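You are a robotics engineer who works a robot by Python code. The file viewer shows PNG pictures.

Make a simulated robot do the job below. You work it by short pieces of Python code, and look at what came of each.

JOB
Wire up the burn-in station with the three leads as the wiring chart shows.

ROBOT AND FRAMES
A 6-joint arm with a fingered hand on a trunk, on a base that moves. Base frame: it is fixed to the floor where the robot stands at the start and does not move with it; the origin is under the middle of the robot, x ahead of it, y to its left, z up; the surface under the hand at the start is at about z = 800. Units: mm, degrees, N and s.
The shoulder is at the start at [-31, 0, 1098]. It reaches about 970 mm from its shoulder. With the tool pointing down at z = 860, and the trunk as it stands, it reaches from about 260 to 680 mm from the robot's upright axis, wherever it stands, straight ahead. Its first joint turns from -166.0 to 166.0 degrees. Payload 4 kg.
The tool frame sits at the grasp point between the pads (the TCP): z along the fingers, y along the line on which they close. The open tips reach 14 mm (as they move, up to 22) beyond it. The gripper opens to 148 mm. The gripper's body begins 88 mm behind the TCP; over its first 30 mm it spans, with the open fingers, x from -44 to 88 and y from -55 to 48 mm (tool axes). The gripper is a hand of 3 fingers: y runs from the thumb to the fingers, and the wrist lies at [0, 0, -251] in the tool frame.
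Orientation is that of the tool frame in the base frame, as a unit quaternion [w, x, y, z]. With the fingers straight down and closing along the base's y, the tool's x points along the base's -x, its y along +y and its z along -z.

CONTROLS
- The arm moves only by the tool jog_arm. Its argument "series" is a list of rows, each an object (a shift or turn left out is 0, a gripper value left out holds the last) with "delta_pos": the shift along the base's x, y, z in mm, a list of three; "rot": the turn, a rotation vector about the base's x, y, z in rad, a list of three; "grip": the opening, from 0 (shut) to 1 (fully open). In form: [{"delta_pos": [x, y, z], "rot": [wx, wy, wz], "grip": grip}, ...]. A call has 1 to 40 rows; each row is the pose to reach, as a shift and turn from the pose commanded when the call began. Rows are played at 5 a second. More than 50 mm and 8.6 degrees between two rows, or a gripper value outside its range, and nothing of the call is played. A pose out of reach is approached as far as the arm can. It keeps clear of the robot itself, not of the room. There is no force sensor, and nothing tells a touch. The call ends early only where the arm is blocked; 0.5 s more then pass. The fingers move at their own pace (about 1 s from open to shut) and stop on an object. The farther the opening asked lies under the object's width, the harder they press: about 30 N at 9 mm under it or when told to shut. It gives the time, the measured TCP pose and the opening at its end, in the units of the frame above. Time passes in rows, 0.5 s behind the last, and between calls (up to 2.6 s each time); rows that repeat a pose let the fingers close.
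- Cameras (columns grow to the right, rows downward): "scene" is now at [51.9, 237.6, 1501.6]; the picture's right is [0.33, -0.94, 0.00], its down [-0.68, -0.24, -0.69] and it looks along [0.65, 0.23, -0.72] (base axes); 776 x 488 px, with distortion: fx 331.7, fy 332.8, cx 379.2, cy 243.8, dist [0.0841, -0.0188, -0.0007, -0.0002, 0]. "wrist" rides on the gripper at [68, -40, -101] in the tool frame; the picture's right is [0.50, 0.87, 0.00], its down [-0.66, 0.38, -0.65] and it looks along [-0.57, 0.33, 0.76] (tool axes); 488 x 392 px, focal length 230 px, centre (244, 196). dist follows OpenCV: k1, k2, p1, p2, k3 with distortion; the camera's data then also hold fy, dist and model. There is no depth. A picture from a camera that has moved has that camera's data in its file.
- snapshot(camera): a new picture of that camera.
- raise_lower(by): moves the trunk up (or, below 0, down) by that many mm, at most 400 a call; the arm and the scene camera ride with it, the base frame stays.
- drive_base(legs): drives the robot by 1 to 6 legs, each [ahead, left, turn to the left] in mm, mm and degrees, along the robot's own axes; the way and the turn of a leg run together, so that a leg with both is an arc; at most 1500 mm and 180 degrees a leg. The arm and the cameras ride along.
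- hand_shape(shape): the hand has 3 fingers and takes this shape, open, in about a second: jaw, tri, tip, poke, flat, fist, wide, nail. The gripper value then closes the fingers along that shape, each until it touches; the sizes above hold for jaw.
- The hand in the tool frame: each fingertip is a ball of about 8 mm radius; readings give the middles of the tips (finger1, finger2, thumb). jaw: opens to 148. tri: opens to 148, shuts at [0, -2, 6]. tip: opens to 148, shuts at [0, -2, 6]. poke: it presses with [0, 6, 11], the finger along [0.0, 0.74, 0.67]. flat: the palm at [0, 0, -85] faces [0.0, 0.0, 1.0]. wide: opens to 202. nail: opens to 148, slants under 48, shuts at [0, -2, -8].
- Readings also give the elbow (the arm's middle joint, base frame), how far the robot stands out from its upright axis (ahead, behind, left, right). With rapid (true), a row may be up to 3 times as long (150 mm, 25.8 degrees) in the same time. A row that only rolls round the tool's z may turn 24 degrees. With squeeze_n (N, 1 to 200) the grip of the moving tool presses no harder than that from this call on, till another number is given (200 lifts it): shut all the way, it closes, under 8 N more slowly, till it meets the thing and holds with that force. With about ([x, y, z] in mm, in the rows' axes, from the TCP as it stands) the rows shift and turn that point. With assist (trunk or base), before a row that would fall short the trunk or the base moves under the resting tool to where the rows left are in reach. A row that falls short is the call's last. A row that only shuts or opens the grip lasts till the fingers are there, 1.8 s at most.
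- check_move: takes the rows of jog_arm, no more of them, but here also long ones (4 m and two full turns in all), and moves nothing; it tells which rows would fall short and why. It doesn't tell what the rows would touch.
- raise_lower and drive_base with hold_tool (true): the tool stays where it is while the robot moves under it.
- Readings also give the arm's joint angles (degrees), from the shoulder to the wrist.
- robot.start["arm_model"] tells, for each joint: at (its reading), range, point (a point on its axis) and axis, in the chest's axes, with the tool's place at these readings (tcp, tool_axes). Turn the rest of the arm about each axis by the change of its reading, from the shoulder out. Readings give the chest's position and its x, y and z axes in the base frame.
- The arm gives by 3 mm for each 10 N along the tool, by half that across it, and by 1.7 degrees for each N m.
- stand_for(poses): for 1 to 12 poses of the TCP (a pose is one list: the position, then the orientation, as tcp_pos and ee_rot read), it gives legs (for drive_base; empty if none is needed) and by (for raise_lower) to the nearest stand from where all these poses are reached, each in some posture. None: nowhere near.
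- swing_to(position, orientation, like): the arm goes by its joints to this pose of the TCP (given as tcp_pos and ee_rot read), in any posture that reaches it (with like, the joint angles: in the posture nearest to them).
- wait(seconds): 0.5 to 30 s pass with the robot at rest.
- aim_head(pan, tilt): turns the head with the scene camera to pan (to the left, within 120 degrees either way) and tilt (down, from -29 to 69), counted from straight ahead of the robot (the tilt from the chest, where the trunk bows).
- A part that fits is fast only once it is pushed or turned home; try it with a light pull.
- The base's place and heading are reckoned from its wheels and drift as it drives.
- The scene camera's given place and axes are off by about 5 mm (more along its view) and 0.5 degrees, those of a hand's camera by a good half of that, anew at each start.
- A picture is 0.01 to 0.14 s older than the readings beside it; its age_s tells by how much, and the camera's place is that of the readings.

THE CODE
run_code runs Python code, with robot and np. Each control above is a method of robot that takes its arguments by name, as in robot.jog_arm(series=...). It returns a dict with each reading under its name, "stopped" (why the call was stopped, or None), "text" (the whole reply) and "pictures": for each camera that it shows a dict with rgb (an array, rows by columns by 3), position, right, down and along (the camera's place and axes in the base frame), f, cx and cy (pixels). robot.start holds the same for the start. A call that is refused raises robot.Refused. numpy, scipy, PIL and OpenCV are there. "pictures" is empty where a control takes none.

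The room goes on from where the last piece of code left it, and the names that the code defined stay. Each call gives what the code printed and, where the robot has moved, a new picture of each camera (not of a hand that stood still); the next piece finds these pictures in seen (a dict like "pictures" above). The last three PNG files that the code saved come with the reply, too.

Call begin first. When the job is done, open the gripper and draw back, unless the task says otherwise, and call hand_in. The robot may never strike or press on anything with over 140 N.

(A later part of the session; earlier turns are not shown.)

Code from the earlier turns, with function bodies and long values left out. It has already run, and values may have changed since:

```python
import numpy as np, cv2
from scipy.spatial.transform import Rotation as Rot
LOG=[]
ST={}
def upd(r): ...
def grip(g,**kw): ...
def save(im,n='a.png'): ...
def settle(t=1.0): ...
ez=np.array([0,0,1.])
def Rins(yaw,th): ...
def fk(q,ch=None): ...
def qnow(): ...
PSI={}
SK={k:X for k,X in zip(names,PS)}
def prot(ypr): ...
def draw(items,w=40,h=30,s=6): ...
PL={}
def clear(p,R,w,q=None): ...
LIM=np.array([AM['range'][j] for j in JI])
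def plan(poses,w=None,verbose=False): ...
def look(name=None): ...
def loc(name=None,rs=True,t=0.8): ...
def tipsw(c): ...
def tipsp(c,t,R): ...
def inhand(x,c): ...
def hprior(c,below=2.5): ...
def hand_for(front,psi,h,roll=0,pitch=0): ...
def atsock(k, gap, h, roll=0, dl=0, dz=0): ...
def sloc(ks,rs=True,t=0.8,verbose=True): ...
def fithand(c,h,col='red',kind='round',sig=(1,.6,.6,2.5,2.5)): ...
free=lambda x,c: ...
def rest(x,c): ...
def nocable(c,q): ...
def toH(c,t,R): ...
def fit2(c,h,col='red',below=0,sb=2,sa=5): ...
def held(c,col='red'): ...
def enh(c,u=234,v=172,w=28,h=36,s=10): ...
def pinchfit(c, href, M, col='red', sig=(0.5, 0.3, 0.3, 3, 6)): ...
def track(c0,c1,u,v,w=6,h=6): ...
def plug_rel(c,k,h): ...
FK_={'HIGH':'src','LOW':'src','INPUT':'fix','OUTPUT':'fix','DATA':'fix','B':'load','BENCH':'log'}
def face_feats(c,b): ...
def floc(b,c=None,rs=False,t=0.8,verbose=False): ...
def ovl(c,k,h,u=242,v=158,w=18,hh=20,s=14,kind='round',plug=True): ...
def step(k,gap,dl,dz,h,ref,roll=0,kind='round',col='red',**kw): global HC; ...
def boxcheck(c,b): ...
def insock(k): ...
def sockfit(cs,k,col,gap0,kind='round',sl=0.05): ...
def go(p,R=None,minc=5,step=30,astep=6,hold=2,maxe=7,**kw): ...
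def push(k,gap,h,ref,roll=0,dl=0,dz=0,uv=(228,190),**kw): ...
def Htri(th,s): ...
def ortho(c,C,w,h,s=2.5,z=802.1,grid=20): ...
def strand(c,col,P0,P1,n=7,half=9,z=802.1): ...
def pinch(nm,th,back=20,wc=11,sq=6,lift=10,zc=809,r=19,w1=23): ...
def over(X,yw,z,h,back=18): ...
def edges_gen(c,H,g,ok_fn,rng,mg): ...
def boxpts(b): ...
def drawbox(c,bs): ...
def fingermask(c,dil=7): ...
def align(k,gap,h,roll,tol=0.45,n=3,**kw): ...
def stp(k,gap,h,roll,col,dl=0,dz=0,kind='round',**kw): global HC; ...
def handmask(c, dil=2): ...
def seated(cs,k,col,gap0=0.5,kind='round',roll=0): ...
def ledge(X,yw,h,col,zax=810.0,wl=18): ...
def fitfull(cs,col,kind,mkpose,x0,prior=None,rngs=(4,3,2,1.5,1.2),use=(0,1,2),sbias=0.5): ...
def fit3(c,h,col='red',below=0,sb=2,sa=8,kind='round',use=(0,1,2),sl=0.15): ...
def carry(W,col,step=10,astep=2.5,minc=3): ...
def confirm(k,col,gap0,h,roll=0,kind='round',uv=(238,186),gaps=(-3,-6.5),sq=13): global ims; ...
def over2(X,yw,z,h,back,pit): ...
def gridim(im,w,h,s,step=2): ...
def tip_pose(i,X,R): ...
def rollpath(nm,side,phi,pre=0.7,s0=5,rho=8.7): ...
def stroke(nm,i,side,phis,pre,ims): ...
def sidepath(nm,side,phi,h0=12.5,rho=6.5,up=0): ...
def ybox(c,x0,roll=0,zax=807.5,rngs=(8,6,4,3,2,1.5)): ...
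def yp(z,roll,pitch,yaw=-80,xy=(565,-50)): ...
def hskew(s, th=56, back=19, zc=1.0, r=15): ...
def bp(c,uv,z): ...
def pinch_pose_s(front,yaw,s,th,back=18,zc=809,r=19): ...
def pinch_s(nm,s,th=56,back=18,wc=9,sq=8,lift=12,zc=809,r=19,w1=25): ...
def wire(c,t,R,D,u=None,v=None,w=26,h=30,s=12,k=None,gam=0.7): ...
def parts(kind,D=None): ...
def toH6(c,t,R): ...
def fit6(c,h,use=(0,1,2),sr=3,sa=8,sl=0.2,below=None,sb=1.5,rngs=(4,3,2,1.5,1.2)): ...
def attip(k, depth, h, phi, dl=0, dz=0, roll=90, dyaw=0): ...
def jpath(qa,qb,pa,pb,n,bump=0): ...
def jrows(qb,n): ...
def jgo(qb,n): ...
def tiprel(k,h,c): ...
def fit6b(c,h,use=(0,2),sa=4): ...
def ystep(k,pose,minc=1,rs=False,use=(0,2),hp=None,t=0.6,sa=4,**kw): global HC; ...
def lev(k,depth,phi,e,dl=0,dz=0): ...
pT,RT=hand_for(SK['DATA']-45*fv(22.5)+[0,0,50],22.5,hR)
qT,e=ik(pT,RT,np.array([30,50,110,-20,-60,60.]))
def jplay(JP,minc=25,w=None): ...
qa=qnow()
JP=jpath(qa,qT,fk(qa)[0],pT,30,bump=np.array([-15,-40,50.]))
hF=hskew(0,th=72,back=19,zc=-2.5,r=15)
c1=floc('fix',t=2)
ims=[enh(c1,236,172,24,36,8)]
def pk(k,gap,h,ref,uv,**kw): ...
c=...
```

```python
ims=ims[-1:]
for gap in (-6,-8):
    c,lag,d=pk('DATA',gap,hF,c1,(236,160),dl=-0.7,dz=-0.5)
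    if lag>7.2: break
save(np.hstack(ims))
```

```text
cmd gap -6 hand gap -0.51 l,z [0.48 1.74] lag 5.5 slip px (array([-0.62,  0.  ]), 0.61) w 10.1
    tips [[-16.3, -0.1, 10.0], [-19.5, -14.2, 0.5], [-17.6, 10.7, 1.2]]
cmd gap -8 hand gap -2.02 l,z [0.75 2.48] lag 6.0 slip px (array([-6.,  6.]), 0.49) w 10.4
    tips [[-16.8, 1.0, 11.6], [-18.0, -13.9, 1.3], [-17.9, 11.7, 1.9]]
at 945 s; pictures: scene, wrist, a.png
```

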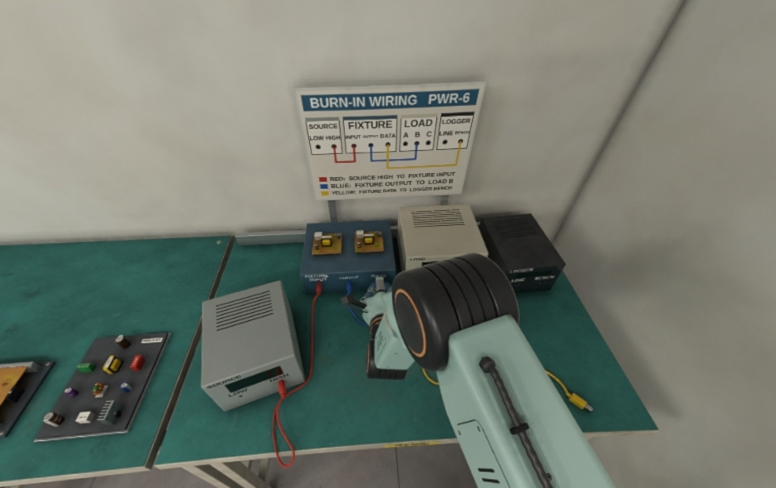

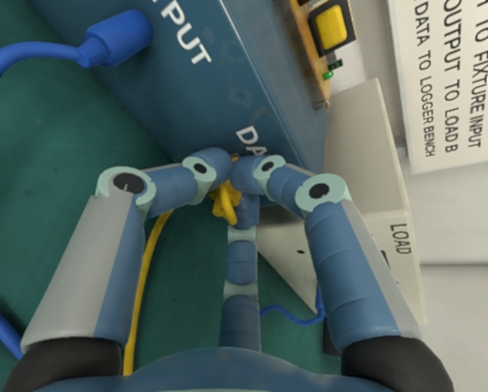

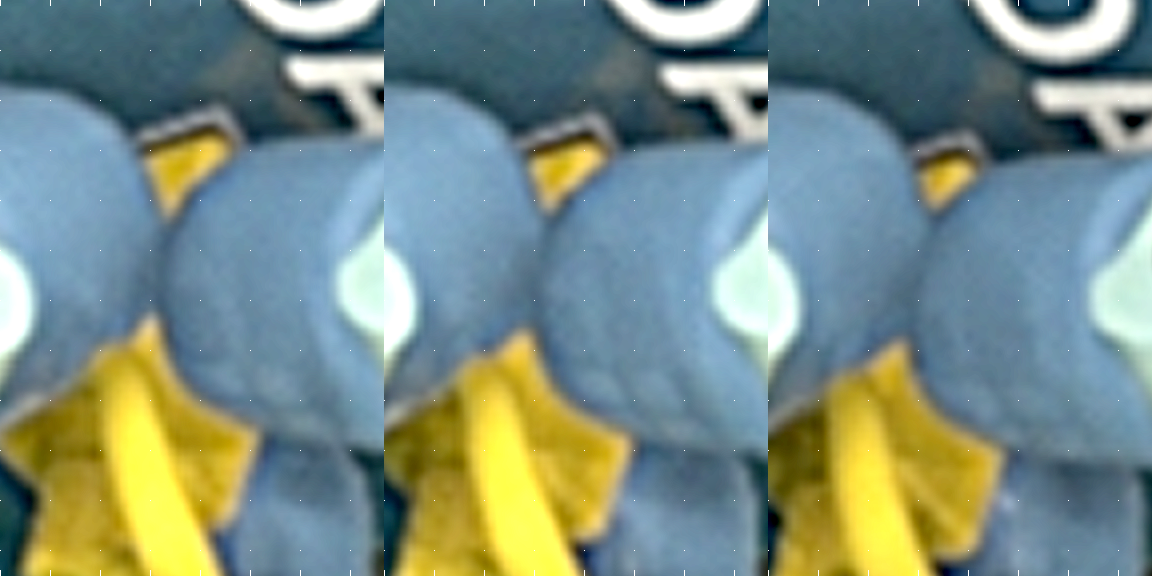

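```python
t,R=inhand(hF,c); gh=-(prot([22.5,0,0]).T@(t-SK['DATA']))[0]
go(*atsock('DATA',gh+1.5,hF,roll=90,dz=0.5),minc=-20,step=2,maxe=14); c=floc('fix'); print(prot([22.5,0,0]).T@(c['ap']-ST['cp']))
for i,x in enumerate(LOG):
    for k in ('HIGH','INPUT','B','OUTPUT','DATA'):
        Rs=prot([PSI[k],0,0]); tw=(tipsw(x)-SK[k])@Rs; m=(tw[1]+tw[2])/2
        if np.linalg.norm(m)<40 and np.linalg.norm(tw[1]-tw[2])<31:
            print(i,k,'pinch mid',m.round(1),'tcp',(Rs.T@(x['ap']-SK[k]))[0].round(1),'lag',(Rs.T@(x['cp']-x['ap'])).round(1))
```

```text
[0.11 0.79 1.93]
Traceback (most recent call last):
  File "code154", line 6, in <module>
    Rs=prot([PSI[k],0,0]); tw=(tipsw(x)-SK[k])@Rs; m=(tw[1]+tw[2])/2
                               ~~~~~^^^
  File "code26", line 2, in tipsw
    def tipsw(c): return c['ap']+c['tips']@c['aR'].T
                         ~^^^^^^
KeyError: 'ap'
at 948 s; pictures: scene, wrist
```

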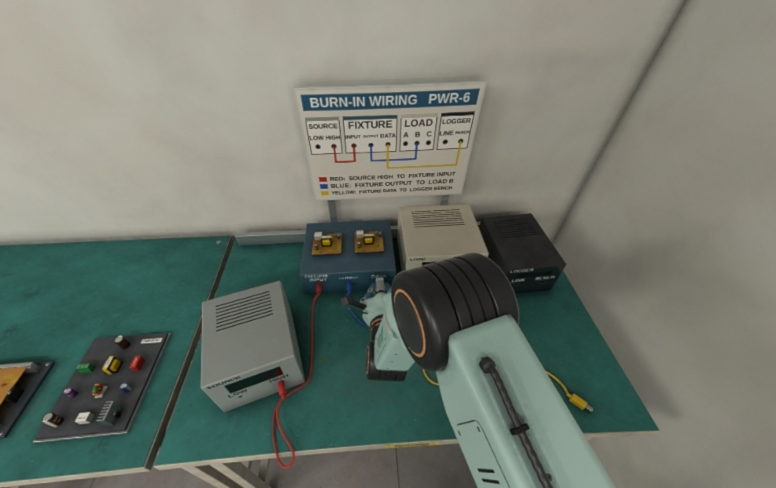

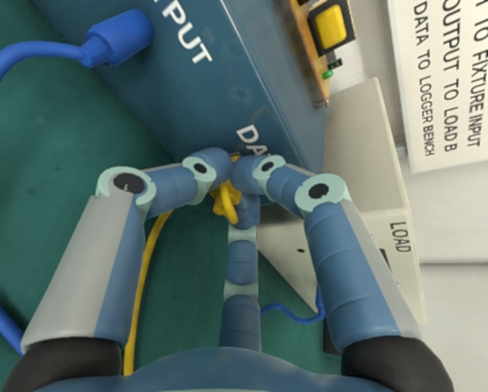

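```python
import io,contextlib
COL={'HIGH':'red','INPUT':'red','B':'blue','OUTPUT':'blue','DATA':'yellow'}
for i,x in enumerate(LOG):
    if 'ap' not in x or 'tips' not in x or 'cp' not in x: continue
    for k in COL:
        Rs=prot([PSI[k],0,0]); tw=(tipsw(x)-SK[k])@Rs; m=(tw[1]+tw[2])/2
        if np.linalg.norm(m)<31 and np.linalg.norm(tw[1]-tw[2])<31:
            try:
                with contextlib.redirect_stdout(io.StringIO()):
                    g,_=seated([x],k,COL[k],gap0=float(np.clip(-m[0]-19,0.5,9)),kind='box' if k=='DATA' else 'round',roll=90 if k=='DATA' else 0)
            except Exception as e: g=np.zeros(3)*np.nan
            print(i,k,'mid',m[0].round(1),'tcp',(Rs.T@(x['ap']-SK[k]))[0].round(1),'lag',(Rs.T@(x['cp']-x['ap'])).round(1),'gap',g[:3].round(1))
```

```text
53 HIGH mid -29.0 tcp -30.3 lag [-0.1 -0.1 -0.4] gap [10.4  1.6  2. ]
54 HIGH mid -27.4 tcp -28.8 lag [ 0.4 -0.   0.9] gap [9.6 1.  4.6]
55 HIGH mid -25.5 tcp -26.9 lag [ 0.5 -1.2  0.5] gap [7.7 0.2 4.6]
56 HIGH mid -25.6 tcp -27.0 lag [ 0.6 -0.9  0.7] gap [7.8 0.1 1.6]
57 HIGH mid -26.1 tcp -26.3 lag [-0.1 -1.2  0.4] gap [7.7 1.2 0.1]
58 HIGH mid -26.1 tcp -26.3 lag [-0.1 -0.6  1. ] gap [7.7 1.4 0.4]
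59 HIGH mid -24.0 tcp -25.5 lag [ 1.1 -0.5  0.1] gap [ 8.   1.9 -4.8]
60 HIGH mid -22.9 tcp -24.3 lag [ 2.  -0.5 -0.1] gap [ 6.9  3.3 -2.7]
61 HIGH mid -22.4 tcp -23.2 lag [ 2.8 -0.5 -0.1] gap [ 6.   2.8 -1.5]
62 HIGH mid -21.1 tcp -22.1 lag [ 3.7 -0.1 -0.4] gap [ 5.5  3.5 -2.2]
63 HIGH mid -19.9 tcp -21.0 lag [ 4.6 -0.6 -0. ] gap [ 4.8  1.6 -0.3]
64 HIGH mid -20.4 tcp -21.4 lag [ 2.  -0.9  0.3] gap [4.6 0.7 0.6]
65 HIGH mid -20.6 tcp -22.1 lag [ 0.8 -0.6  0. ] gap [ 4.8  1.8 -0.3]
66 HIGH mid -16.8 tcp -17.7 lag [ 1.3 -0.8  1. ] gap [ 6.4 -0.1  1. ]
69 HIGH mid -19.5 tcp -21.5 lag [-3.4 -0.3  0.4] gap [ 5.4  0.4 -8.1]
70 HIGH mid -19.2 tcp -20.9 lag [-1.4 -0.5 -0.5] gap [ 5.   1.1 -4.9]
71 HIGH mid -18.8 tcp -20.5 lag [ 1.2 -0.4 -0.5] gap [ 5.  -0.4 -6.2]
72 HIGH mid -18.4 tcp -19.8 lag [ 2.5 -0.7 -0.7] gap [ 4.3 -0.3 -5.1]
75 HIGH mid -26.8 tcp -29.0 lag [-0.3  0.5  0.1] gap [ 4.8  0.1 -1.6]
76 HIGH mid -27.0 tcp -27.8 lag [ 1.3  0.5 -1.4] gap [ 4.3  2.9 -5.7]
77 HIGH mid -25.9 tcp -27.1 lag [ 5.1  0.6 -1.9] gap [ 4.3  2.8 -7.1]
78 HIGH mid -25.4 tcp -26.6 lag [ 7.6  0.4 -2.4] gap [ 4.2  2.7 -7.5]
79 HIGH mid -25.9 tcp -27.2 lag [ 2.2  0.5 -1.9] gap [ 4.2  2.5 -7. ]
82 HIGH mid -24.6 tcp -29.9 lag [0.2 0.  0. ] gap [ 4.  -1.  -0.6]
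83 HIGH mid -24.8 tcp -29.3 lag [ 1.7  0.5 -0.1] gap [ 4.4  1.1 -1.9]
84 HIGH mid -24.2 tcp -28.6 lag [ 4.1  0.  -0.3] gap [ 3.9  1.3 -2. ]
85 HIGH mid -23.0 tcp -27.7 lag [ 5.6  0.3 -0.1] gap [ 3.4  1.6 -2.1]
86 HIGH mid -19.3 tcp -24.0 lag [ 4.4 -0.1  0.2] gap [-0.2 -0.1 -1.6]
87 HIGH mid -18.9 tcp -23.6 lag [ 6.1 -0.   0.1] gap [-0.3  0.3 -1.6]
88 HIGH mid -20.3 tcp -24.7 lag [0.2 0.1 0.8] gap [ 0.1  0.  -0.8]
117 INPUT mid -29.8 tcp -31.4 lag [ 2.3 -1.  -0.2] gap [ 7.8 -2.9  0.2]
118 INPUT mid -27.7 tcp -29.3 lag [ 2.7 -1.3 -0.4] gap [ 6.2 -2.8 -0.1]
119 INPUT mid -26.6 tcp -28.1 lag [ 4.  -1.4 -0.2] gap [ 5.4 -3.4 -0. ]
120 INPUT mid -25.6 tcp -27.1 lag [ 5.  -0.6 -1. ] gap [ 5.2  2.2 -0.3]
121 INPUT mid -21.9 tcp -23.5 lag [ 3.9 -1.1 -1. ] gap [ 1.3  1.7 -0.2]
122 INPUT mid -21.1 tcp -22.8 lag [ 5.6 -1.3 -0.9] gap [ 0.8  0.5 -0.4]
123 INPUT mid -20.6 tcp -22.2 lag [ 7.1 -1.3 -1. ] gap [ 0.7  0.6 -0.5]
147 B mid -30.7 tcp -32.4 lag [ 0.5 -0.  -0. ] gap [9.9 0.1 0.4]
148 B mid -29.4 tcp -31.1 lag [ 1.3  0.1 -0.1] gap [ 8.9  0.5 -0. ]
149 B mid -27.8 tcp -29.9 lag [ 2.1  0.3 -0.3] gap [8.1 0.9 0.9]
150 B mid -25.5 tcp -27.3 lag [ 1.4 -0.  -0.2] gap [ 6.7 -0.5  3.2]
151 B mid -23.5 tcp -25.3 lag [1.4 0.1 0.6] gap [6.6 1.1 7.8]
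152 B mid -21.6 tcp -23.7 lag [ 1.9 -0.1 -0.4] gap [6.2 0.4 4.8]
153 B mid -22.1 tcp -23.2 lag [ 3.4 -0.1 -0.8] gap [5.8 0.5 4.4]
154 B mid -20.7 tcp -21.8 lag [ 3.9 -0.1 -0.7] gap [ 4.7 -0.1  3.8]
155 B mid -19.6 tcp -20.9 lag [ 5.1 -0.  -1.4] gap [ 4.4 -0.4  1.1]
156 B mid -16.2 tcp -18.2 lag [ 4.3 -0.1 -1.2] gap [ 1.4 -0.2  2.1]
157 B mid -14.8 tcp -16.8 lag [ 5.   0.1 -1.1] gap [0.2 0.1 1.8]
160 B mid -19.9 tcp -25.3 lag [-0.7 -0.6 -0.4] gap [ 0.7  1.2 -0.4]
161 B mid -20.4 tcp -24.8 lag [ 0.3 -0.5  0.1] gap [0.8 2.6 0.9]
162 B mid -20.3 tcp -24.6 lag [ 1.6 -0.3  0.1] gap [0.7 2.7 0.4]
163 B mid -19.5 tcp -23.9 lag [ 4.4 -0.5  0.1] gap [0.7 2.6 1.2]
208 OUTPUT mid -30.3 tcp -32.0 lag [ 0.6 -0.7 -0.2] gap [ 7.8 -0.1  0.7]
209 OUTPUT mid -29.2 tcp -31.0 lag [ 1.5 -0.5  0.4] gap [ 7.3 -1.   1. ]
210 OUTPUT mid -28.1 tcp -29.4 lag [ 2.5 -0.7 -0.4] gap [6.1 1.3 0.7]
211 OUTPUT mid -26.8 tcp -28.4 lag [ 3.9 -0.7 -0.4] gap [5.5 0.6 0.4]
212 OUTPUT mid -24.7 tcp -26.9 lag [ 4.9 -0.5 -0.1] gap [4.3 0.2 0.5]
213 OUTPUT mid -21.4 tcp -23.6 lag [ 4.2 -0.3 -0.4] gap [0.9 1.5 0.2]
214 OUTPUT mid -20.5 tcp -22.7 lag [ 5.3 -1.  -0.7] gap [0.2 0.4 0.7]
215 OUTPUT mid -19.8 tcp -22.0 lag [ 6.5 -1.  -0.6] gap [0.1 0.9 1.7]
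294 DATA mid -28.4 tcp -29.2 lag [-0.1  0.6 -0.1] gap [ 9.9 -3.9 -7.3]
295 DATA mid -27.3 tcp -28.1 lag [ 1.   0.8 -0.7] gap [ 9.9 -2.7 -9.4]
296 DATA mid -27.3 tcp -28.1 lag [ 0.7  1.1 -1. ] gap [ 11.3   1.1 -12.7]
297 DATA mid -27.1 tcp -27.9 lag [ 0.6  0.8 -1.5] gap [11.2  1.6 -8.4]
298 DATA mid -26.7 tcp -27.3 lag [ 0.8  1.  -1.6] gap [10.5  1.1  0. ]
299 DATA mid -24.2 tcp -24.8 lag [ 0.5  0.8 -1.5] gap [8.1 1.  0. ]
300 DATA mid -22.8 tcp -23.4 lag [ 1.6  1.2 -2. ] gap [ 7.3  0.7 -2.3]
301 DATA mid -22.2 tcp -22.8 lag [ 3.   1.2 -1.2] gap [ 1.7 -0.7  0.4]
302 DATA mid -21.2 tcp -21.9 lag [ 4.1  1.3 -0.8] gap [2.1 0.8 0.1]
303 DATA mid -20.3 tcp -20.6 lag [ 4.4  1.8 -0.7] gap [ 5.8  0.9 -1. ]
304 DATA mid -19.2 tcp -19.6 lag [ 5.1  1.9 -0.8] gap [ 1.4 -1.8  0.8]
305 DATA mid -18.4 tcp -19.3 lag [-0.8  1.  -0.9] gap [ 3.4 -0.3 -2.4]
312 DATA mid -22.0 tcp -25.5 lag [ 0.4 -0.5 -0.3] gap [ 3.3  1.3 -1.6]
313 DATA mid -21.5 tcp -24.6 lag [ 1.2 -0.6 -0.8] gap [ 2.9  1.8 -0.5]
314 DATA mid -20.6 tcp -24.1 lag [ 3.2 -0.7 -0.7] gap [ 3.2  1.1 -0.7]
315 DATA mid -19.5 tcp -22.9 lag [ 4.5 -0.7 -1.3] gap [ 3.6  0.4 -1. ]
316 DATA mid -18.5 tcp -21.9 lag [ 5.5 -1.1 -2.1] gap [ 3.6  0.6 -0.6]
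317 DATA mid -17.9 tcp -20.4 lag [ 6.  -1.4 -2.8] gap [ 3.4  0.6 -0.4]
318 DATA mid -18.8 tcp -21.8 lag [-0.1 -0.8 -1.9] gap [ 3.6  0.5 -0.6]
at 948 s; pictures: none, as the robot has not moved
```

```python
grip(30/148); settle(1); c=floc('fix',rs=True); x,it=seated([c],'DATA','yellow',gap0=3,kind='box',roll=90)
hF=hskew(0,th=77,back=20,zc=-7.3,r=15); hF[5]=90; print(hF)
go(*atsock('DATA',3.2,hF,roll=90),step=2,astep=2,minc=0); c=floc('fix',rs=True); ims=[enh(c,236,172,24,36,8)]; print(tipsp(c,SK['DATA'],prot([22.5,0,0])).round(1).tolist())
grip(0,squeeze_n=6); c1=floc('fix',t=2); print(ST['r']['width'],tipsp(c1,SK['DATA'],prot([22.5,0,0])).round(1).tolist(),prot([22.5,0,0]).T@(c1['cp']-c1['ap'])); ims.append(enh(c1,236,172,24,36,8))
grip(0,squeeze_n=14); c1=floc('fix',t=1.5); print(ST['r']['width'],tipsp(c1,SK['DATA'],prot([22.5,0,0])).round(1).tolist(),prot([22.5,0,0]).T@(c1['cp']-c1['ap'])); ims.append(enh(c1,236,172,24,36,8))
save(np.hstack(ims))
```

```text
DATA gap,yaw,pitch [2.95 1.62 0.07] [0.2  0.6  0.62] -0.06
[ 22.71   0.    -8.36  -0.   -17.    90.  ]
[[-15.8, 0.8, 21.9], [-24.4, -20.2, -11.9], [-24.0, 20.1, -12.0]]
10.0 [[-19.2, 0.7, 11.2], [-22.9, -14.9, -9.0], [-22.2, 13.3, -5.6]] [ 0.06 -0.12 -0.74]
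9.5 [[-18.6, 2.0, 10.9], [-22.7, -14.9, -9.0], [-22.5, 11.7, -6.0]] [-0.14 -0.13 -0.76]
at 958 s; pictures: scene, wrist, a.png
```

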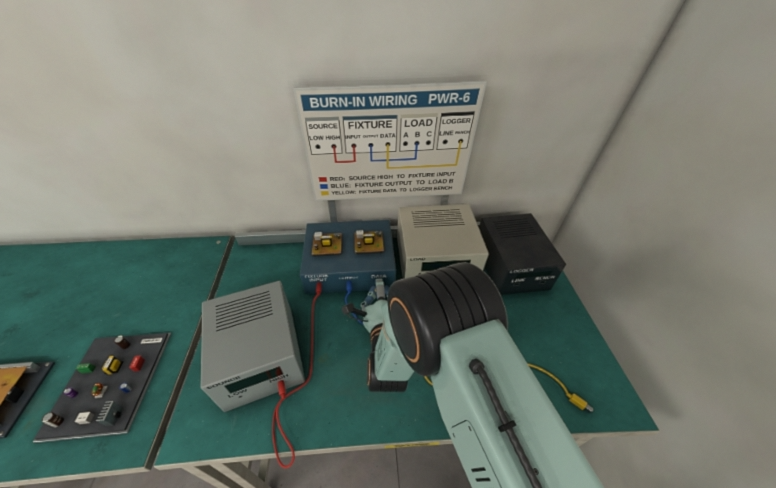

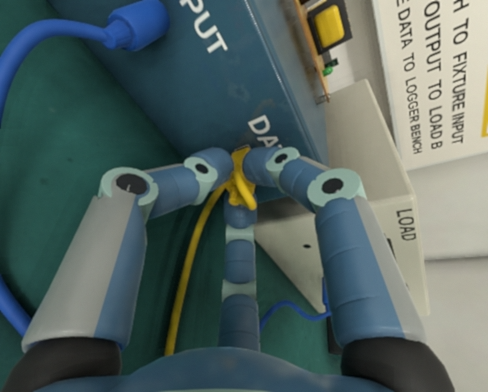

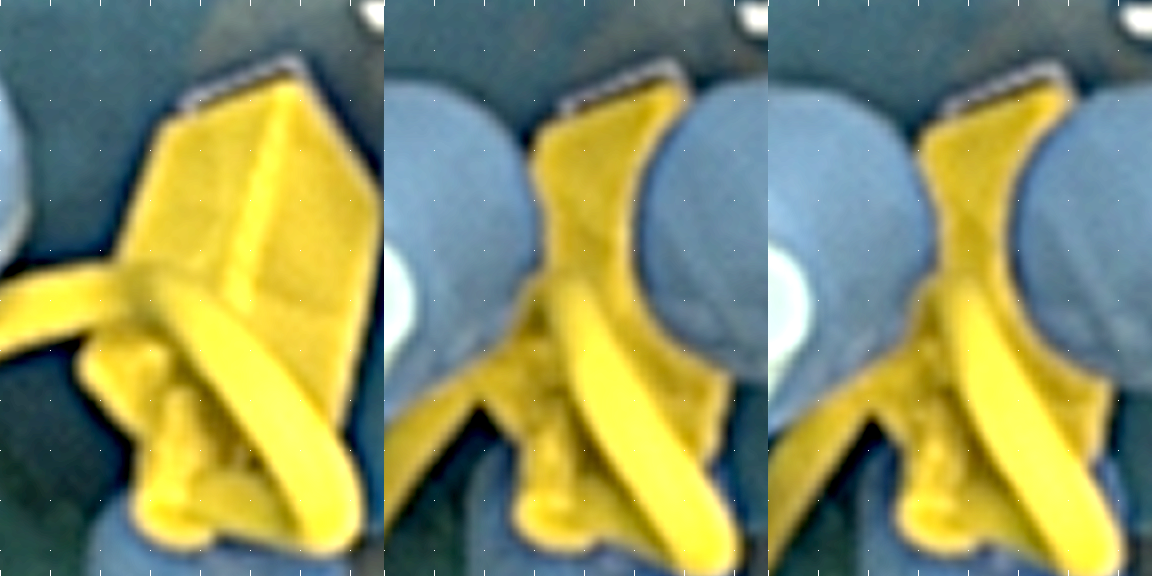

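```python
def pk2(k,gap,h,g0,dl=0,dz=0,**kw):
    go(*atsock(k,gap,h,roll=90,dl=dl,dz=dz),minc=-20,step=1.5,maxe=14,**kw); c=floc(FK_[k],t=0.6); Rs=prot([PSI[k],0,0]); lag=Rs.T@(c['cp']-c['ap'])
    with contextlib.redirect_stdout(io.StringIO()): g,_=seated([c],k,'yellow',gap0=g0,kind='box',roll=90)
    print((gap,dl,dz),'lag',lag.round(1),'gap',g[:3].round(1),'tips',tipsp(c,SK[k],Rs).round(1).tolist()); ims.append(enh(c,238,172,20,36,7)); return c,lag,g[0]
ims=[]; g=3
for gap in (0.5,-2,-4,-6):
    c,lag,g=pk2('DATA',gap,hF,g,dz=0.4)
    if lag[0]>7: break
save(np.hstack(ims))
```

```text
(0.5, 0, 0.4) lag [ 1.9 -0.7  0.2] gap [ 3.4  0.4 -1.4] tips [[-18.2, 1.6, 11.0], [-22.1, -14.9, -7.9], [-22.1, 11.4, -5.9]]
(-2, 0, 0.4) lag [ 4.3 -0.5  0.1] gap [ 3.4  0.1 -1.8] tips [[-18.0, 1.4, 11.1], [-21.9, -15.1, -7.8], [-21.9, 11.1, -5.7]]
(-4, 0, 0.4) lag [ 4.8 -0.1  0.1] gap [ 3.4 -0.6 -1.9] tips [[-16.8, 0.7, 10.8], [-21.5, -15.4, -6.6], [-20.5, 10.8, -5.7]]
(-6, 0, 0.4) lag [ 6.3 -0.   0.1] gap [ 2.9  0.9 -1. ] tips [[-16.2, 0.6, 10.8], [-20.9, -15.4, -6.6], [-19.9, 10.7, -5.7]]
at 964 s; pictures: scene, wrist, a.png
```

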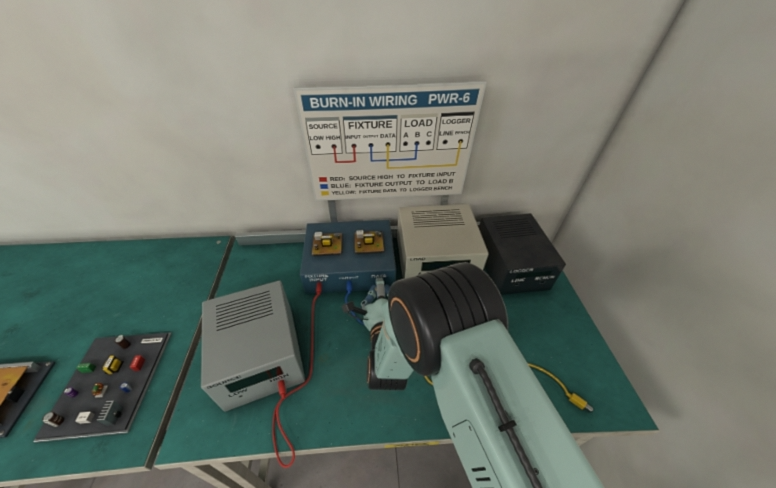

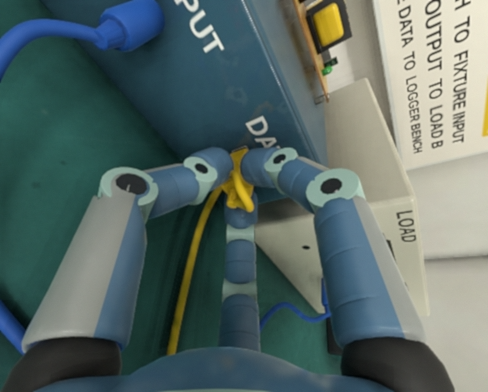

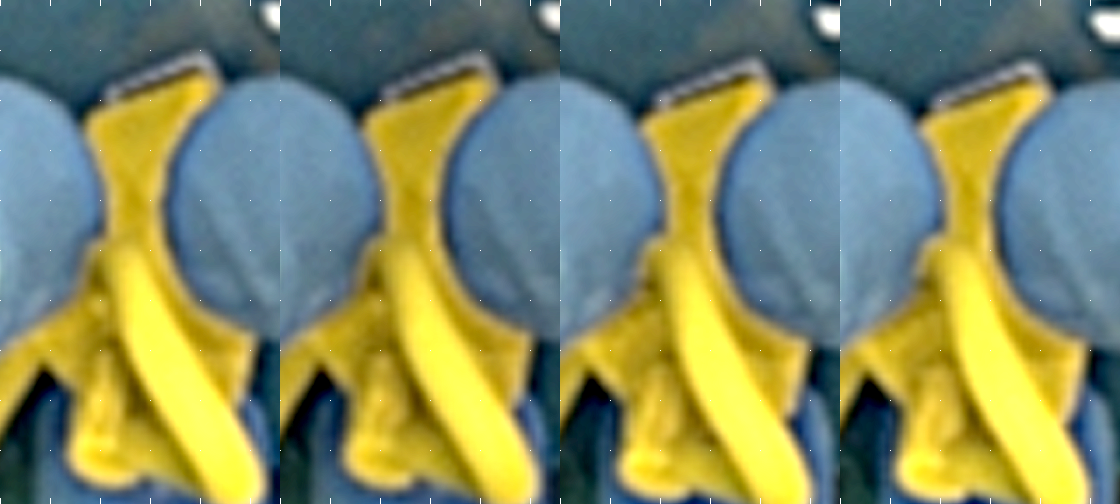

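```python
ims=ims[-1:]
grip(0,squeeze_n=20)
for gap,dl,dz in ((-8,0,0.4),(-10,0,0.4),(-10,1.0,1.4),(-10,-1.0,-0.6)):
    c,lag,g=pk2('DATA',gap,hF,3,dl=dl,dz=dz)
    if lag[0]>10.5: break
save(np.hstack(ims))
```

```text
(-8, 0, 0.4) lag [ 7.3 -0.5 -0.4] gap [ 2.3  0.8 -0.7] tips [[-17.0, 1.2, 10.2], [-18.8, -14.3, -5.0], [-19.7, 10.5, -4.5]]
(-10, 0, 0.4) lag [ 8.3 -1.  -0.8] gap [ 1.9  0.1 -0.4] tips [[-16.0, 1.7, 10.6], [-17.8, -13.8, -4.6], [-18.7, 11.0, -4.0]]
(-10, 1.0, 1.4) lag [ 8.  -0.3 -0. ] gap [11.8  1.3 -8.9] tips [[-15.7, 1.9, 10.8], [-17.5, -13.6, -4.3], [-18.4, 11.2, -3.8]]
(-10, -1.0, -0.6) lag [ 7.9 -1.9 -1.7] gap [ 1.3 -0.3  0. ] tips [[-15.6, 1.5, 10.5], [-16.7, -14.1, -3.5], [-18.3, 10.9, -4.1]]
at 971 s; pictures: scene, wrist, a.png
```

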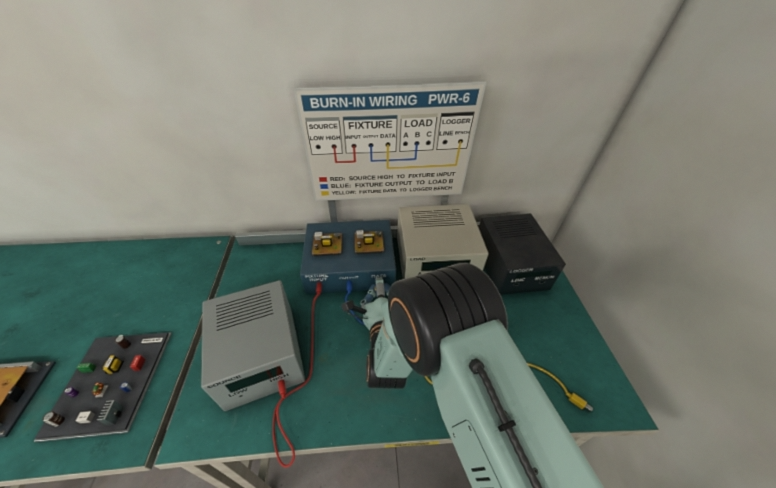

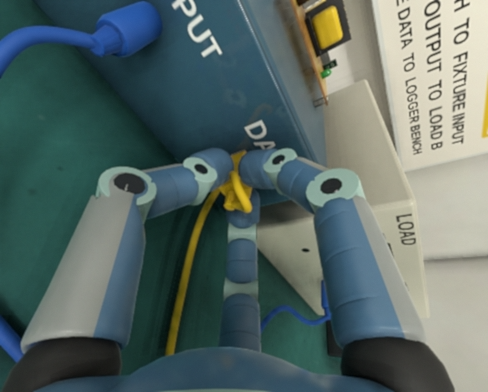

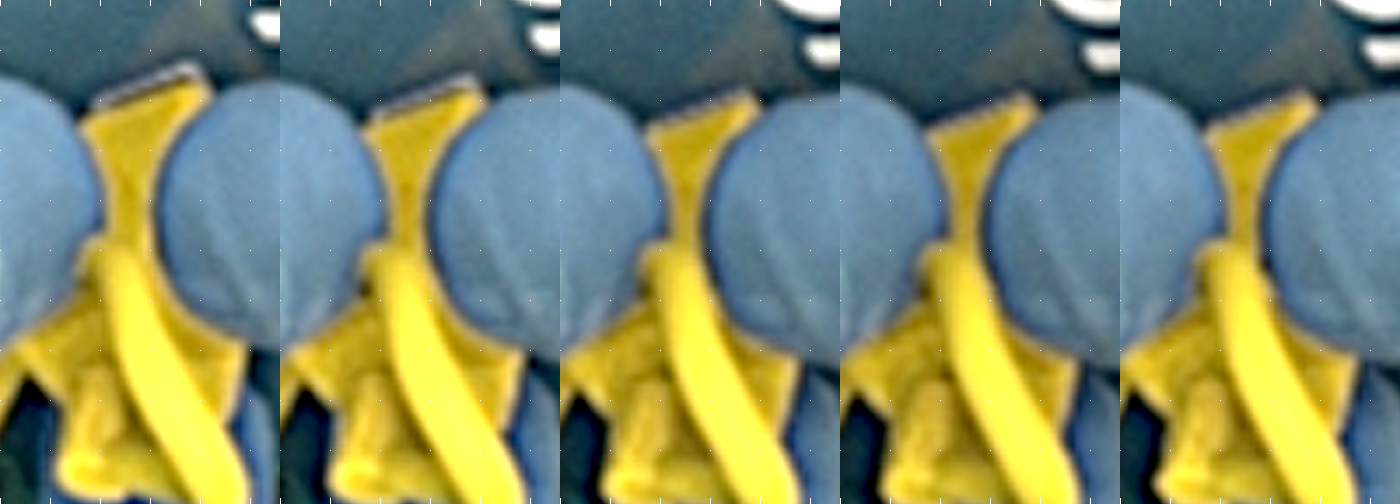

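```python
ims=ims[-1:]
for gap,dl,dz in ((-12,0.8,1.2),(-13.8,1.0,1.4)):
    c,lag,g=pk2('DATA',gap,hF,1.0,dl=dl,dz=dz)
    if lag[0]>11: break
save(np.hstack(ims))
```

```text
(-12, 0.8, 1.2) lag [ 9.3 -0.6 -0.8] gap [0.7 0.  0. ] tips [[-15.5, 1.2, 10.2], [-17.1, -12.8, -2.8], [-17.6, 11.3, -3.2]]
(-13.8, 1.0, 1.4) lag [ 8.5 -0.5 -2.7] gap [ 1.4 -0.6  0.1] tips [[-15.2, 1.5, 10.5], [-14.6, -12.7, -0.7], [-15.0, 11.4, -1.1]]
at 974 s; pictures: scene, wrist, a.png
```

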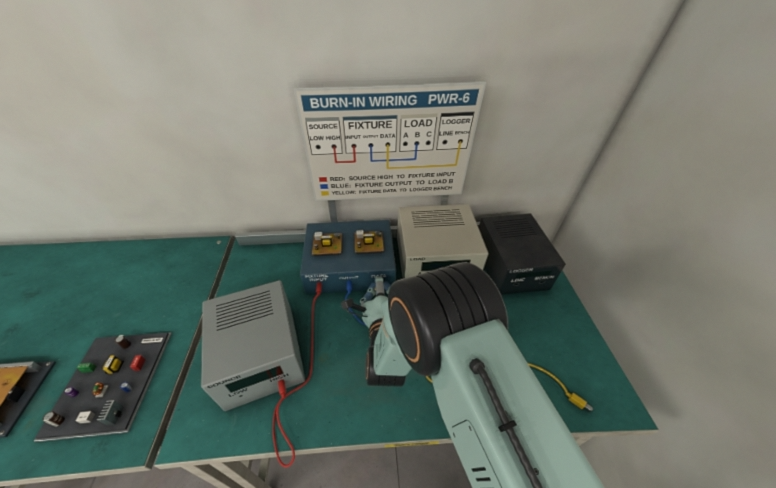

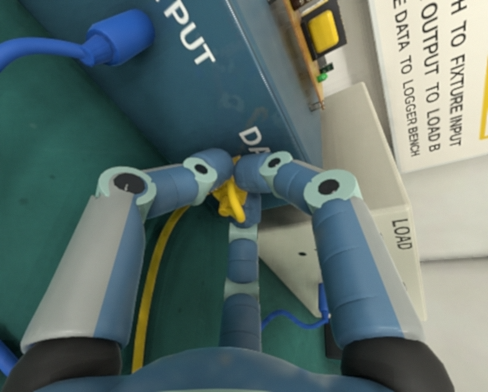

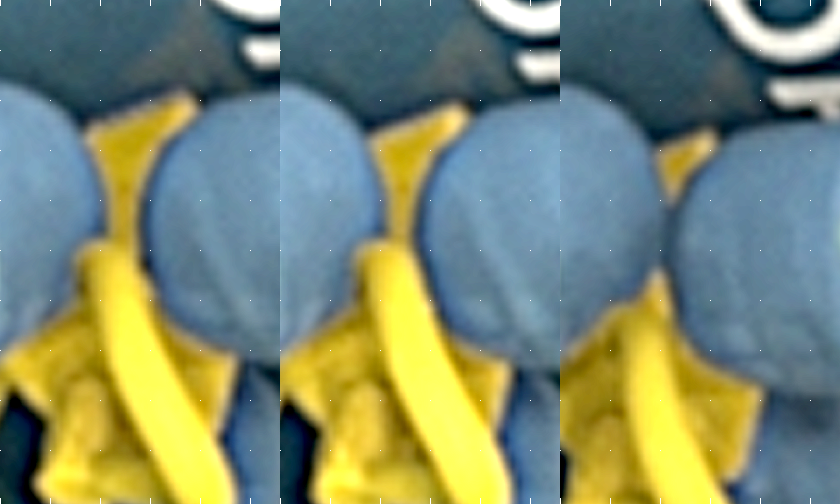

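```python
Rs=prot([22.5,0,0]); go(c['ap']-Rs[:,0]*1.3-ez*0.8,minc=-20,step=2,maxe=14); grip(30/148); settle(1)
c=floc('fix',rs=True); x,it=seated([c],'DATA','yellow',gap0=1,kind='box',roll=90); its=[it[0]]
go(*atsock('DATA',3.2,hF,roll=90),step=2,astep=2,minc=-5); c=floc('fix',rs=True); x,it=seated([c],'DATA','yellow',gap0=1,kind='box',roll=90); its.append(it[0])
save(np.hstack([enh(c,236,172,24,36,8),draw(its,w=24,h=36,s=8)]))
```

```text
DATA gap,yaw,pitch [1.27 0.53 0.43] [0.21 0.59 0.53] 0.05
DATA gap,yaw,pitch [1.39 0.59 0.01] [0.32 0.71 0.63] 0.06
at 981 s; pictures: scene, wrist, a.png
```

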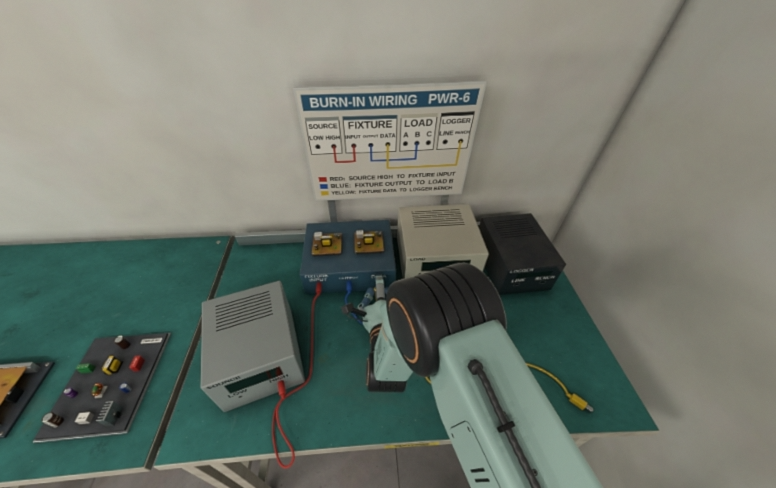

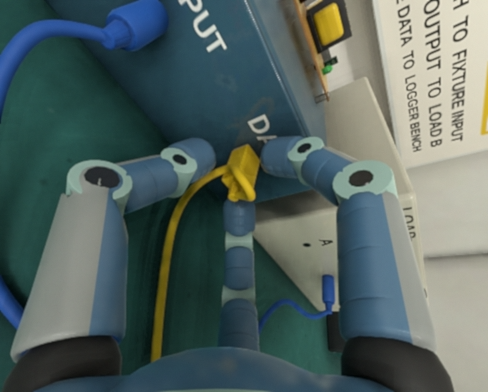

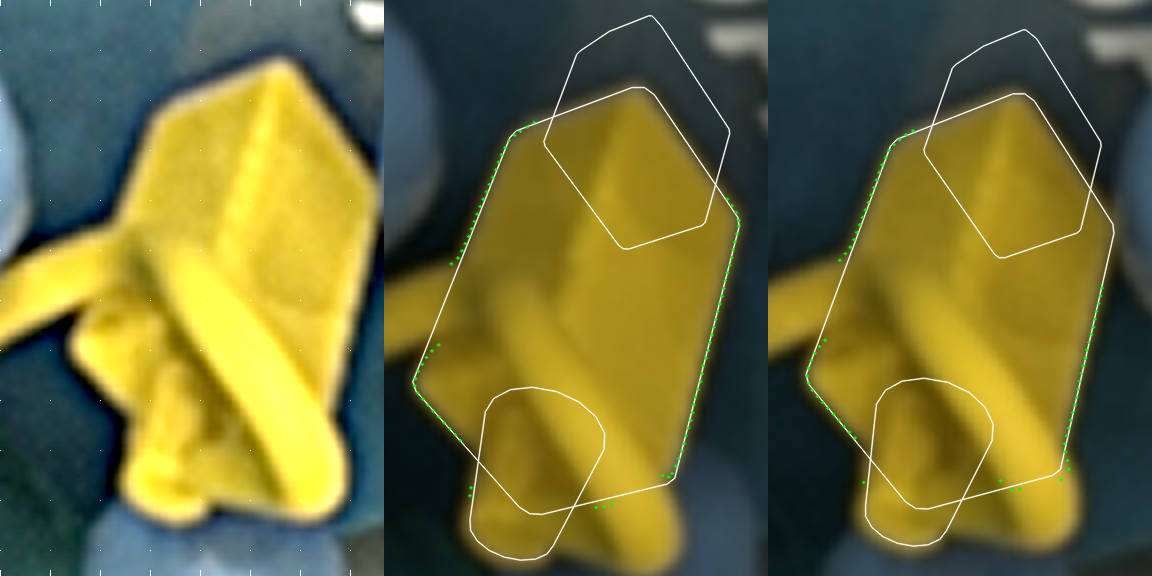

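```python
cG13=c
hF=hskew(0,th=78,back=21.5,zc=-8.3,r=15); hF[5]=90
go(*atsock('DATA',1.3,hF,roll=90),step=2,astep=2,minc=-5); c=floc('fix',rs=True)
grip(0,squeeze_n=7); settle(1.5); grip(0,squeeze_n=30); ims=[]
g=1.3
for gap,dl,dz in ((-2,0,0.4),(-6,0.3,0.8),(-9,0.5,1.0),(-11,0.6,1.2),(-13,0.7,1.3)):
    c,lag,g=pk2('DATA',gap,hF,1.0,dl=dl,dz=dz)
    if lag[0]>12: break
save(np.hstack(ims))
```

```text
(-2, 0, 0.4) lag [ 2.9 -0.1 -0.4] gap [2.6 1.8 0.6] tips [[-20.6, 0.4, 10.7], [-22.0, -13.1, -3.1], [-24.3, 9.8, -4.8]]
(-6, 0.3, 0.8) lag [ 6.1 -0.2 -0.4] gap [1.3 2.3 0.8] tips [[-19.7, 0.8, 11.1], [-21.3, -12.8, -0.6], [-23.5, 10.2, -4.4]]
(-9, 0.5, 1.0) lag [ 8.4 -0.6 -0.7] gap [ 1.5  4.2 -1.9] tips [[-20.0, 0.8, 10.2], [-21.6, -12.8, -0.4], [-22.8, 10.7, -3.9]]
(-11, 0.6, 1.2) lag [10.2 -0.6 -0.7] gap [0.6 6.8 1.2] tips [[-19.8, 0.9, 10.4], [-21.4, -12.7, -0.2], [-22.1, 9.9, -3.9]]
(-13, 0.7, 1.3) lag [11.7 -0.6 -1. ] gap [0.8 5.  0.3] tips [[-19.3, 1.0, 10.8], [-20.9, -12.6, 0.2], [-21.6, 9.9, -3.5]]
at 994 s; pictures: scene, wrist, a.png
```

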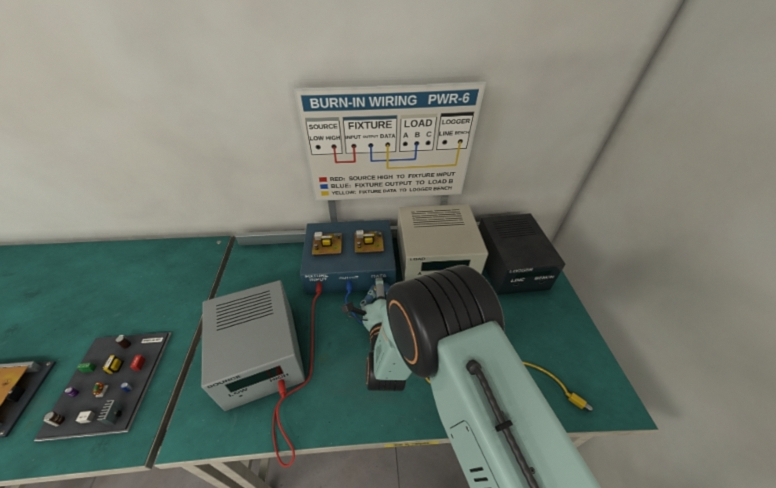

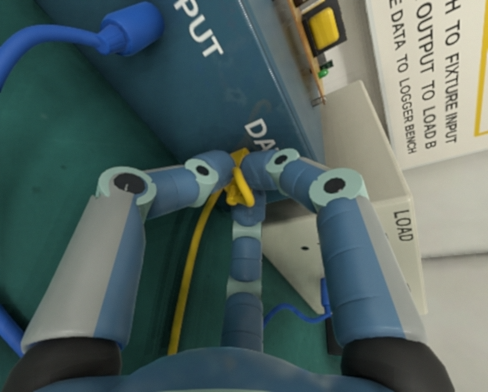

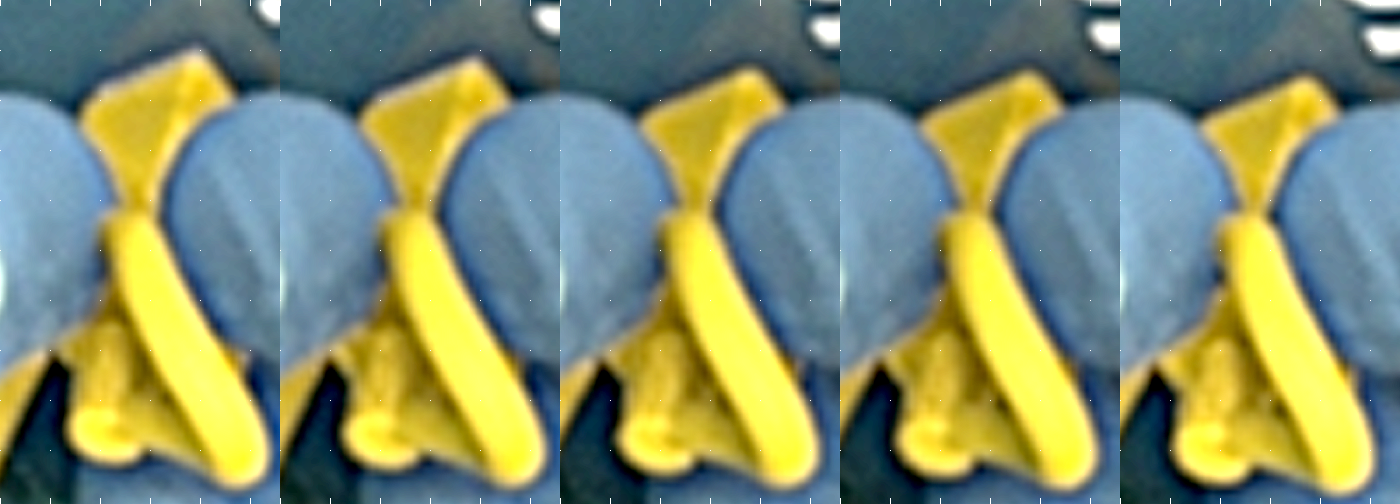

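```python
go(c['ap']-Rs[:,0]*1.8-ez*0.5,minc=-20,step=2,maxe=16); grip(30/148,squeeze_n=12); settle(1)
c=floc('fix',rs=True); x,it=seated([c],'DATA','yellow',gap0=1,kind='box',roll=90); its=[it[0]]
go(ST['cp']+[0,0,6]-Rs[:,0]*3,step=2,minc=-5); c=floc('fix',rs=True); x,it=seated([c],'DATA','yellow',gap0=1,kind='box',roll=90); its.append(it[0])
print(boxcheck(c,'fix'))
save(np.hstack([enh(c,232,172,24,36,8),draw(its,w=24,h=36,s=8)]))
```

```text
DATA gap,yaw,pitch [ 0.99 -0.8  -1.  ] [0.34 0.79 0.63] 0.15
DATA gap,yaw,pitch [ 0.83 -0.33 -0.53] [0.3  0.71 0.61] 0.12
face px offset vs bench [ 0.32 -0.24] 6
None
at 1001 s; pictures: scene, wrist, a.png
```

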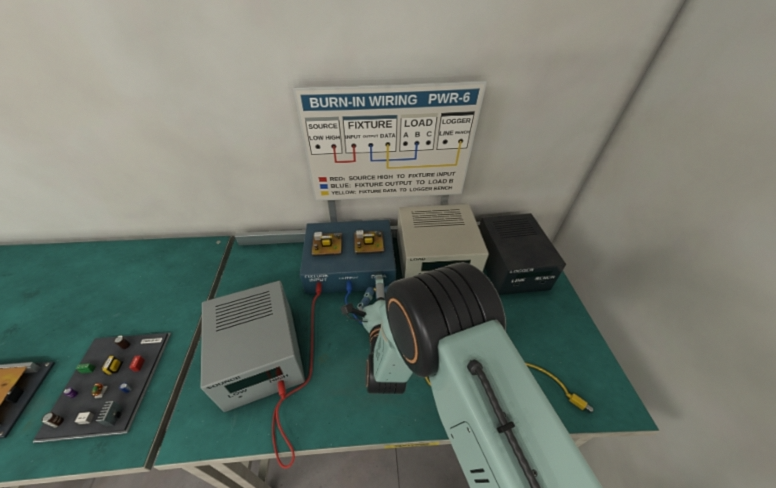

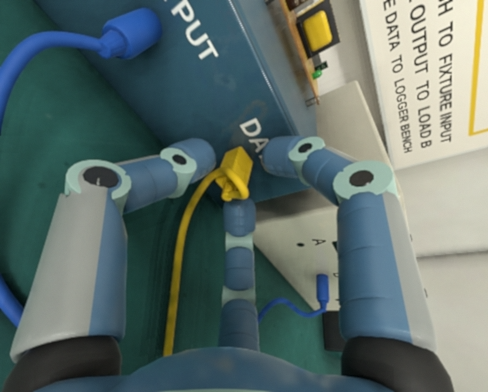

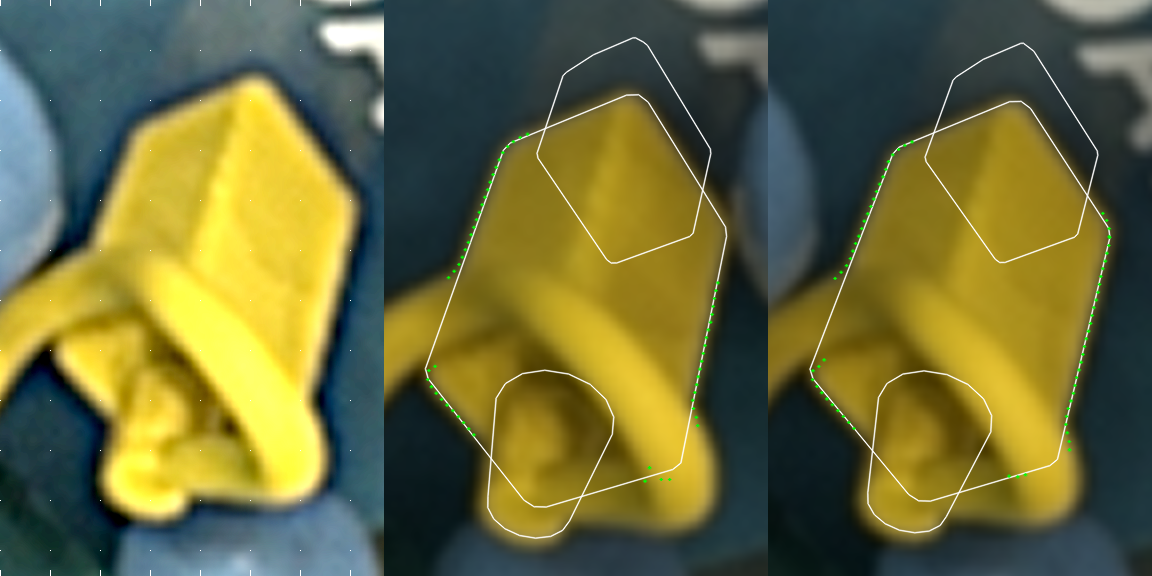

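```python
grip(42/148); settle(0.5)
go(ST['cp']+[0,0,30]-Rs[:,0]*8,step=6,minc=-3); go(ST['cp']+[0,0,50]-Rs[:,0]*45,step=15); c=look()
save(c['rgb'])
print(qnow())
W=[(np.array([560,250,960.]),Rins(0,50)),(np.array([540,80,940.]),Rins(-45,45)),(np.array([510,0,900.]),Rins(-85,45))]
print(plan(W,verbose=True))
```

```text
[-44.9  53.1 116.3  23.7 -73.7  53.5]
[560. 250. 960.] [-35.  30. 126.  50. -38.  38.] 85.0 ('thtip', 'fix') None
[540.  80. 940.] [-26.  32. 123.  92. -44.  31.] 117.5 ('f2tip', 'table') None
[510.   0. 900.] [-18.  42. 109. 121. -56.  32.] 77.5 ('f2tip', 'table') None
((np.float64(77.45127797708676), 'f2tip', 'table'), None)
at 1006 s; pictures: scene, wrist, a.png
```

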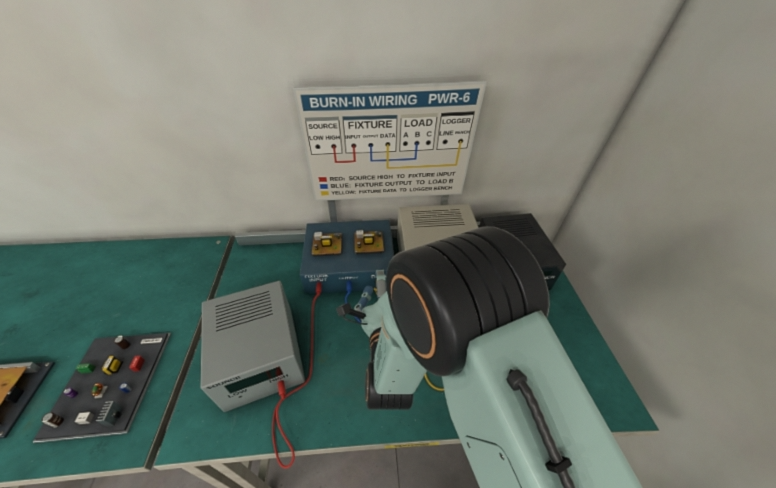

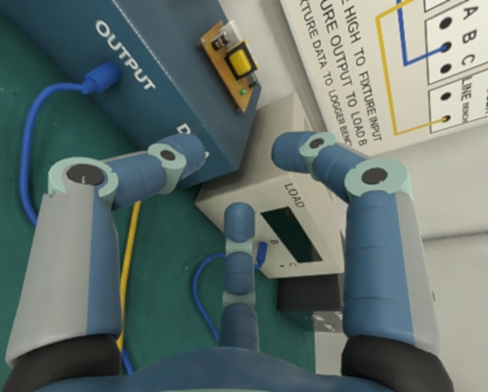

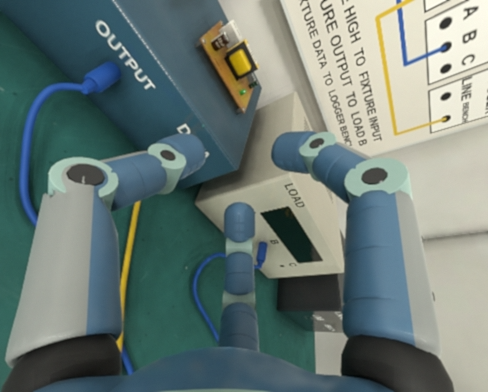

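```python
for p,R in W: go(p,R,step=25,astep=5,hold=1,minc=20)
grip(56/148)
g,Rg=pinch_pose_s(PL['y2'],PL['y2'][3],0,56); print(plan([(g+[0,0,24],Rg),(g,Rg)],w=30,verbose=True))
go(g+[0,0,45],Rg,step=15,astep=4); go(g+[0,0,22],Rg,step=8,minc=2); c=loc()
PL['y2'],it=ybox(c,PL['y2'][[0,1,3]],rngs=(8,6,4,3,2,1.5)); _,it2=ybox(c,PL['y2'][[0,1,3]],roll=90,zax=806.5,rngs=(4,3,2,1.5)); save(draw([it[0],it2[0]],w=30,h=36,s=8))
```

```text
[500.29 -34.64 844.23] [-13.  61.  84. 137. -77.  38.] 23.3 ('f2tip', 'table') None
[500.29 -34.64 820.23] [-13.  64.  82. 137. -76.  38.] -0.7 ('f2tip', 'table') None
((np.float64(-0.6580751451101605), 'f2tip', 'table'), None)
loc n 7 shift [-0.05  0.46 -0.11  0.05  0.02  0.04] med 0.1
  true-cmd [-0.13 -0.55  0.23] [ 0.2  -0.15  0.37]
fit [ 493.01  -50.98 -114.01] [0.09 0.11 0.31] 0.25
fit [ 492.11  -51.42 -114.06] [0.1  0.14 0.32] -0.21
at 1017 s; pictures: scene, wrist, a.png
```

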